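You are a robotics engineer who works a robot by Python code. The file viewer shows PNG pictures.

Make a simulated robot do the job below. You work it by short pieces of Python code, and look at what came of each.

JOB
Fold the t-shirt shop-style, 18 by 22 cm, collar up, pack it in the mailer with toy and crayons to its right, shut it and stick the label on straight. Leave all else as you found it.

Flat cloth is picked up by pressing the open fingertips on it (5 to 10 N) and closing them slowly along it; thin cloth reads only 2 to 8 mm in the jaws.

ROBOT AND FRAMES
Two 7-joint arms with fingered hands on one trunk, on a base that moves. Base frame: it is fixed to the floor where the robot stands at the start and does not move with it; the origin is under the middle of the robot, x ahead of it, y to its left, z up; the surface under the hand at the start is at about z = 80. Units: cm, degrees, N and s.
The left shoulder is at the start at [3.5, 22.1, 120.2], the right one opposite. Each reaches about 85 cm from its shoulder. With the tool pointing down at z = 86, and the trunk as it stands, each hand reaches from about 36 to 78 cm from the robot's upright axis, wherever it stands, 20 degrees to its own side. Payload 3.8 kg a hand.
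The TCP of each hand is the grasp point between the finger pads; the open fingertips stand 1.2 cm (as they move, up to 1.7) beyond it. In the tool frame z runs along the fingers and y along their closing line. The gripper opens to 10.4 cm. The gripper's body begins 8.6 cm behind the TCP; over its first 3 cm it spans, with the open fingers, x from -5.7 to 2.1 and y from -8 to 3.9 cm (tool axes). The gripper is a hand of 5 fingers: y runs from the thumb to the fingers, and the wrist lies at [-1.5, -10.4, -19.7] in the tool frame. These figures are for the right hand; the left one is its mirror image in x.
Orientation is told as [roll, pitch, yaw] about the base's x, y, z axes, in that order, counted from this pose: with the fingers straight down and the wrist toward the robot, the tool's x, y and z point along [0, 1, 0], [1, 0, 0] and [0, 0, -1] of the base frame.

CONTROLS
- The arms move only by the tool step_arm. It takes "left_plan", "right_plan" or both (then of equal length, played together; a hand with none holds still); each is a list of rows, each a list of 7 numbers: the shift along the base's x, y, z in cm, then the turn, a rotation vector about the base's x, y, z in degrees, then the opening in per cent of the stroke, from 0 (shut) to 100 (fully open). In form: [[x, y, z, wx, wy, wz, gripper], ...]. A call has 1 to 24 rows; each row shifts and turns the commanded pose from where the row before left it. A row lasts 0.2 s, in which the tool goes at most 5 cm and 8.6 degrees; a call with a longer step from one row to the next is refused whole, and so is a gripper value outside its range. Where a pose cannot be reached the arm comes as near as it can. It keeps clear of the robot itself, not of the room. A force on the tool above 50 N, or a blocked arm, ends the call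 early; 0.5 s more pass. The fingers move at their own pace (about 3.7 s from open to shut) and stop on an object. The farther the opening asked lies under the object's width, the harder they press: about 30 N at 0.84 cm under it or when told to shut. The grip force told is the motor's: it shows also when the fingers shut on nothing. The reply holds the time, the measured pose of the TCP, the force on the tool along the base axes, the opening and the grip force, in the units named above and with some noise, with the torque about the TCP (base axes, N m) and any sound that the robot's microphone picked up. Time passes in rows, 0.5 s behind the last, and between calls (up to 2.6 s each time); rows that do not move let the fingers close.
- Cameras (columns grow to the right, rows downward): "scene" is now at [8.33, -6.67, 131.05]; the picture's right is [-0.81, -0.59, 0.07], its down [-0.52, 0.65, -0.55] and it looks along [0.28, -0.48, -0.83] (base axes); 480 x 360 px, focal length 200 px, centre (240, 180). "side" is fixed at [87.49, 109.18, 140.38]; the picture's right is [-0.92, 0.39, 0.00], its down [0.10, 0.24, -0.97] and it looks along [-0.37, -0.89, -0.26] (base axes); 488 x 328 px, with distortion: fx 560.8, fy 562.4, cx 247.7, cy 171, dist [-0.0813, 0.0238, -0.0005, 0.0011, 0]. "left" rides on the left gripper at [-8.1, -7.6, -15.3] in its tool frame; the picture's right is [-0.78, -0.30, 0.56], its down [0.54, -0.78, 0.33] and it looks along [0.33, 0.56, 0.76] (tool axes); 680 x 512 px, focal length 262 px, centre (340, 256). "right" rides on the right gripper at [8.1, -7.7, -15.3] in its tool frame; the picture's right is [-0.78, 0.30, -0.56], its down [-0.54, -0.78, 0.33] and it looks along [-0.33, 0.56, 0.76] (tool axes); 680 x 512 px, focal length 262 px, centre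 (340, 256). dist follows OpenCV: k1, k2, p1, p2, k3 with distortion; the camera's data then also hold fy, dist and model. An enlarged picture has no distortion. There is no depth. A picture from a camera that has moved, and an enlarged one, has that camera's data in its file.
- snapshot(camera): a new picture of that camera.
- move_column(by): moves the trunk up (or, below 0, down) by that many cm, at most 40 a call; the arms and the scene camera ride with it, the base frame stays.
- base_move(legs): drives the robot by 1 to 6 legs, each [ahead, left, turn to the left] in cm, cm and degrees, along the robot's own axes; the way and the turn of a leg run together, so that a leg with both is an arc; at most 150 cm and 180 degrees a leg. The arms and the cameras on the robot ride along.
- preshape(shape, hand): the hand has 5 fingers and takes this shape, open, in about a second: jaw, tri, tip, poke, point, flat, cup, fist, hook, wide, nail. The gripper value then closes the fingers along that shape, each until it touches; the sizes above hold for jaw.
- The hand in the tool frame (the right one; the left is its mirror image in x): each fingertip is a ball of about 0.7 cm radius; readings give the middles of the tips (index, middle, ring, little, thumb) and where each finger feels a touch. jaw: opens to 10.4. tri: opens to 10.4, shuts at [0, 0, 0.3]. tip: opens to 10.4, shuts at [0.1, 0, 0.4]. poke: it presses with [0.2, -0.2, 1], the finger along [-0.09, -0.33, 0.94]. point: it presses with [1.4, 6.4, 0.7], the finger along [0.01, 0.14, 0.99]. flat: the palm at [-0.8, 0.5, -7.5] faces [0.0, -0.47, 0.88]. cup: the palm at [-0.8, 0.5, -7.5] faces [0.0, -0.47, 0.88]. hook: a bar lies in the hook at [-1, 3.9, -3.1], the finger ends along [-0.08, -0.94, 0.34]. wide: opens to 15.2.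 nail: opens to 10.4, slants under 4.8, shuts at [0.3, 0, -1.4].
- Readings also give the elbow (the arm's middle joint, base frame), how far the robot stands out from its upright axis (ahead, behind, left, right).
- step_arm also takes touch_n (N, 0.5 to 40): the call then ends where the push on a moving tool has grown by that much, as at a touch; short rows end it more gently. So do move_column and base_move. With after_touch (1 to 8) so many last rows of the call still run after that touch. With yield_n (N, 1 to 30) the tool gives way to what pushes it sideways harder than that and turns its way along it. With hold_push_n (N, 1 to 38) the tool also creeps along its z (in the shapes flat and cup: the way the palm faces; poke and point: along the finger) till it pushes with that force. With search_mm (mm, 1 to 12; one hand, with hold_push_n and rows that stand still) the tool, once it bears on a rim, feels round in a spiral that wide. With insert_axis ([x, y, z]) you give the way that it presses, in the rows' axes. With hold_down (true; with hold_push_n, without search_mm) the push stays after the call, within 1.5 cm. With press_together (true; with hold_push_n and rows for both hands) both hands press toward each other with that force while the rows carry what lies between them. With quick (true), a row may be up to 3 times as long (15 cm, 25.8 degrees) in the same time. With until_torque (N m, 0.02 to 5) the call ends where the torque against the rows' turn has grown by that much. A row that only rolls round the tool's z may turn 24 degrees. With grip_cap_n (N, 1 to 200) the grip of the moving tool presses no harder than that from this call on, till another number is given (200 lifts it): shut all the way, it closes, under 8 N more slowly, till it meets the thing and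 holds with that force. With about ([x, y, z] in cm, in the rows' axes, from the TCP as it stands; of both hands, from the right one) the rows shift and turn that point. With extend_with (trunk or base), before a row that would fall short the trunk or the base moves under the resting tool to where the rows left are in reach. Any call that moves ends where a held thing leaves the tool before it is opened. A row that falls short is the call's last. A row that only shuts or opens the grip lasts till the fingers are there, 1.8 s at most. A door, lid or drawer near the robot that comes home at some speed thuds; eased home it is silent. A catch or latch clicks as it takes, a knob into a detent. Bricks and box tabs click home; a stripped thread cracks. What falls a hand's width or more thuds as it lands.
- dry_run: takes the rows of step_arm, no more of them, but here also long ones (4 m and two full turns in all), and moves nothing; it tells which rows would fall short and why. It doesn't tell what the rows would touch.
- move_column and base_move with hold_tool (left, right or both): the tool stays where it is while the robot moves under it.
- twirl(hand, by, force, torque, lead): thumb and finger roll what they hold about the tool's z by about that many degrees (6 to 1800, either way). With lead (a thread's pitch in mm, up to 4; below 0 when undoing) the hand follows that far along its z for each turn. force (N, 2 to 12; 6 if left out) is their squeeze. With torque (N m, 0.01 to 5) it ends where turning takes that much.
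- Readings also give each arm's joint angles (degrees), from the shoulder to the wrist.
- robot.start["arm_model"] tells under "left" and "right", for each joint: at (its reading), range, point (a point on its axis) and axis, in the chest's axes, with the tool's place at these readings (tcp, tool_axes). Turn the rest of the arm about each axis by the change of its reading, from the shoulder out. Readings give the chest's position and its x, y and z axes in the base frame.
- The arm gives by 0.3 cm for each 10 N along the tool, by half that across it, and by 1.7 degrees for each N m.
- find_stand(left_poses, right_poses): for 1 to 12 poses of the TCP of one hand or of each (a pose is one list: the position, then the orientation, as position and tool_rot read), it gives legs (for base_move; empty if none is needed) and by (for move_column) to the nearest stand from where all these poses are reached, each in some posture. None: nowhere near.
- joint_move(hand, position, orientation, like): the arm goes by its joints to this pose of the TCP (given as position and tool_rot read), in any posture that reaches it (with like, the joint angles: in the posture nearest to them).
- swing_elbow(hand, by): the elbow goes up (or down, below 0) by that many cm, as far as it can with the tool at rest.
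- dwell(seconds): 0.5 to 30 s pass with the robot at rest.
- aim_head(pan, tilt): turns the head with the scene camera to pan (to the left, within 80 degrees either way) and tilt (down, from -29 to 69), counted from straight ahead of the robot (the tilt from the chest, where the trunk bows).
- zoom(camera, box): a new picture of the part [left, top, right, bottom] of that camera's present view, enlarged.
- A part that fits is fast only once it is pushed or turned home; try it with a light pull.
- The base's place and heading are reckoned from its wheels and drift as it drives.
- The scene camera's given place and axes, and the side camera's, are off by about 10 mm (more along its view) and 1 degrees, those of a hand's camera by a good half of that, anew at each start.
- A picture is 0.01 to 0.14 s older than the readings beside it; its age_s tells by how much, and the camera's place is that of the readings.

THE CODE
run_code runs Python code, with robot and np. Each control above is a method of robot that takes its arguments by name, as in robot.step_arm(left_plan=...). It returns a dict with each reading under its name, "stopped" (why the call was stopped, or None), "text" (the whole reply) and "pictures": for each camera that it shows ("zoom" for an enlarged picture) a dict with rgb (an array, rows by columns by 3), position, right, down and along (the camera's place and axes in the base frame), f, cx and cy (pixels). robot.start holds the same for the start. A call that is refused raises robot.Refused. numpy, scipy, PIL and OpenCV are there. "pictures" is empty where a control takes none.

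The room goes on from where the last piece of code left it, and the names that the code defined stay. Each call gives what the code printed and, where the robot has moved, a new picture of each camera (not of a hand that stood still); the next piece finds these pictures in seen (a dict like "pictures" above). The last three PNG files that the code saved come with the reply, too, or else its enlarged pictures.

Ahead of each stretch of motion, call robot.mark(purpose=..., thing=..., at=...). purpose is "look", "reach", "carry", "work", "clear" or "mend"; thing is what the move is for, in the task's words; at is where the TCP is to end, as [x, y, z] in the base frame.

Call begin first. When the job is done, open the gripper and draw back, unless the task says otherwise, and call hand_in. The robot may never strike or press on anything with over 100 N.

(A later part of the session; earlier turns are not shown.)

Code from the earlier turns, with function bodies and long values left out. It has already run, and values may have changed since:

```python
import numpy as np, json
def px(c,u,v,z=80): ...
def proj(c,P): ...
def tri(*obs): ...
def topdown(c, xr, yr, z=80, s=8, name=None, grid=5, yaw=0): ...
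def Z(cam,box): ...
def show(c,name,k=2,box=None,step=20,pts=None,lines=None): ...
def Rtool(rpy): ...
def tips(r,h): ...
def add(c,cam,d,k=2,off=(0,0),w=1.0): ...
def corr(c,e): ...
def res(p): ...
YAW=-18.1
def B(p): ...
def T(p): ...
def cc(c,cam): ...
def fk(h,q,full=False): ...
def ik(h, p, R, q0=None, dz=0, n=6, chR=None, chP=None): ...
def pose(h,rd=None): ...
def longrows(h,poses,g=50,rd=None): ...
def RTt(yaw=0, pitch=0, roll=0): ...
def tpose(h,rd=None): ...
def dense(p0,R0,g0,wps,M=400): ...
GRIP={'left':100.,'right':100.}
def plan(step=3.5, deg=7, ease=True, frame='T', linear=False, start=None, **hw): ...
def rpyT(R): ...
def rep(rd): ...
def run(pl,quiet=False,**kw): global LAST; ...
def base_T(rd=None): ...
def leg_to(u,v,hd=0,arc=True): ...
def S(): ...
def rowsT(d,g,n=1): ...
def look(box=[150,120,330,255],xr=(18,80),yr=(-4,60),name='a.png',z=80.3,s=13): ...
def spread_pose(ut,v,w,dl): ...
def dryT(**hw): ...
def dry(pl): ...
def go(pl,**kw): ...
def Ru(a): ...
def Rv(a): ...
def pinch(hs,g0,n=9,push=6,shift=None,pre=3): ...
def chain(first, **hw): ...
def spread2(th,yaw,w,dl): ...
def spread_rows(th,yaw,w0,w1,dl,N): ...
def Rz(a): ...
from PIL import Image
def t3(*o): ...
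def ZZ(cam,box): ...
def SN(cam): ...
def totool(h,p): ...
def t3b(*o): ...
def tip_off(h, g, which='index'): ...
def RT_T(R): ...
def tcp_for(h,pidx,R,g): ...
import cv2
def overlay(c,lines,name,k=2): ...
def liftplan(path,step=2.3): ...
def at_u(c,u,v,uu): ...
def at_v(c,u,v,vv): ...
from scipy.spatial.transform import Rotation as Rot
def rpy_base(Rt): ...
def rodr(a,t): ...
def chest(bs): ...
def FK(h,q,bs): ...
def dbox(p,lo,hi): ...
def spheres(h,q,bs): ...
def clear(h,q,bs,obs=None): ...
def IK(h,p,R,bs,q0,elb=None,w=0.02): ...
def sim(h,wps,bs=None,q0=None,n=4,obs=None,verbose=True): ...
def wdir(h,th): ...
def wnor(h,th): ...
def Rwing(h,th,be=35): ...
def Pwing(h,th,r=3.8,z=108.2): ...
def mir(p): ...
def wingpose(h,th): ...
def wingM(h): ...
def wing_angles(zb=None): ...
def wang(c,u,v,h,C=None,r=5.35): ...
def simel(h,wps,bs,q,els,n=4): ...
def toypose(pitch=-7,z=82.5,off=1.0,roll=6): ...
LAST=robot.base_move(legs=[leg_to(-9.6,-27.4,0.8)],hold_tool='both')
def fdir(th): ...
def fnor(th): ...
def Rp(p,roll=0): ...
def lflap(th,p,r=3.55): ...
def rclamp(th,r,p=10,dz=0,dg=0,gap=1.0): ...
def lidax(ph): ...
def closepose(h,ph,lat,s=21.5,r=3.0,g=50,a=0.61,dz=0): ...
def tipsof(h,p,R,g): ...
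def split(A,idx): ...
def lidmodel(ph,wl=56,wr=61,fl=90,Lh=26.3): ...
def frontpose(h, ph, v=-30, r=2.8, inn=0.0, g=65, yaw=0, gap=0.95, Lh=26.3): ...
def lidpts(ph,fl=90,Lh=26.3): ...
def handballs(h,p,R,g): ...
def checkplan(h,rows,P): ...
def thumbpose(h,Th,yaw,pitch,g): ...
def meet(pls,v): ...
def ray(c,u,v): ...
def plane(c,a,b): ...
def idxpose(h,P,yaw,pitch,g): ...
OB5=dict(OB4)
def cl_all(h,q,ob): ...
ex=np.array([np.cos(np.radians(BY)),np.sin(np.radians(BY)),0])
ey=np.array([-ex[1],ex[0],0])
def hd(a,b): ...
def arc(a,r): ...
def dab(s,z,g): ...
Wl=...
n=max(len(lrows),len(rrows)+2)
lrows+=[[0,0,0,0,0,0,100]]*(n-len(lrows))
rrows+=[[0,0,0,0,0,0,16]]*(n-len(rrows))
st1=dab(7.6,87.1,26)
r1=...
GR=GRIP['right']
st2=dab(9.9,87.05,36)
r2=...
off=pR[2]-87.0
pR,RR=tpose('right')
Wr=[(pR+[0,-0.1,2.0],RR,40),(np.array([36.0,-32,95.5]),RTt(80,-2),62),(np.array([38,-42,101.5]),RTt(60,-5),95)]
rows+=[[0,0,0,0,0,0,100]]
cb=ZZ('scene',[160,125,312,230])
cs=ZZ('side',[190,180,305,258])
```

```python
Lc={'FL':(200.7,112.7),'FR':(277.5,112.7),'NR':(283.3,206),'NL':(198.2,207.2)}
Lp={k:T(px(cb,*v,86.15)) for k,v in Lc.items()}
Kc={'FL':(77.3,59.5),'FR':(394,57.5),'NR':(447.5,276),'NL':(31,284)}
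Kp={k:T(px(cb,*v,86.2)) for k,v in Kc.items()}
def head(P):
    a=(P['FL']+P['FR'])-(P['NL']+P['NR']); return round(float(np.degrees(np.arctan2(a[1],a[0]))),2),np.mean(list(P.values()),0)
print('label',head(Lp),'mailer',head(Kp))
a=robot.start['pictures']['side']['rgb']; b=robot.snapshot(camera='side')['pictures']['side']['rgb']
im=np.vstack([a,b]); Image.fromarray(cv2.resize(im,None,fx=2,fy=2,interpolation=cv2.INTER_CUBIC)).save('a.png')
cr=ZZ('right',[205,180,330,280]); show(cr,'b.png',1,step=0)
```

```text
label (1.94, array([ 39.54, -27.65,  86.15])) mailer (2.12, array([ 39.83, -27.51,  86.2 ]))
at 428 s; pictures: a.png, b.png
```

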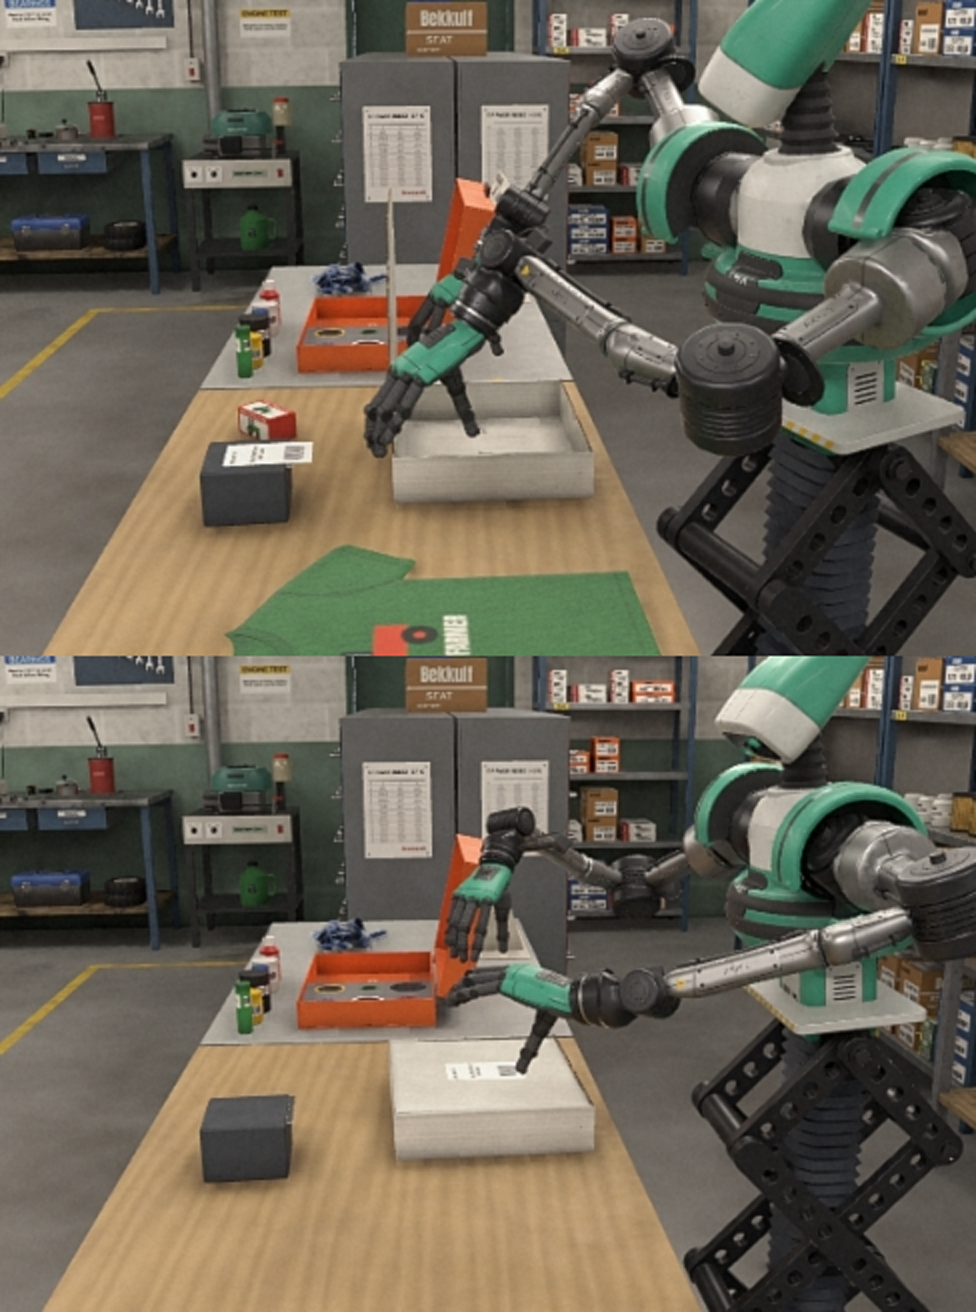

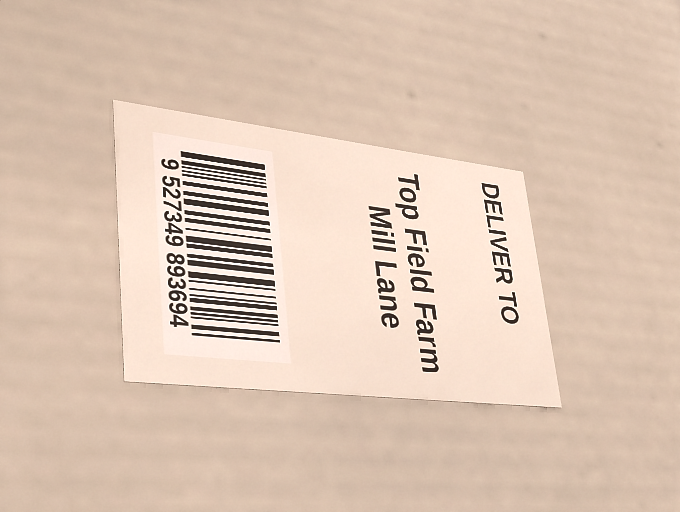

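Request:
hand_in()

```text
Handed in.
```

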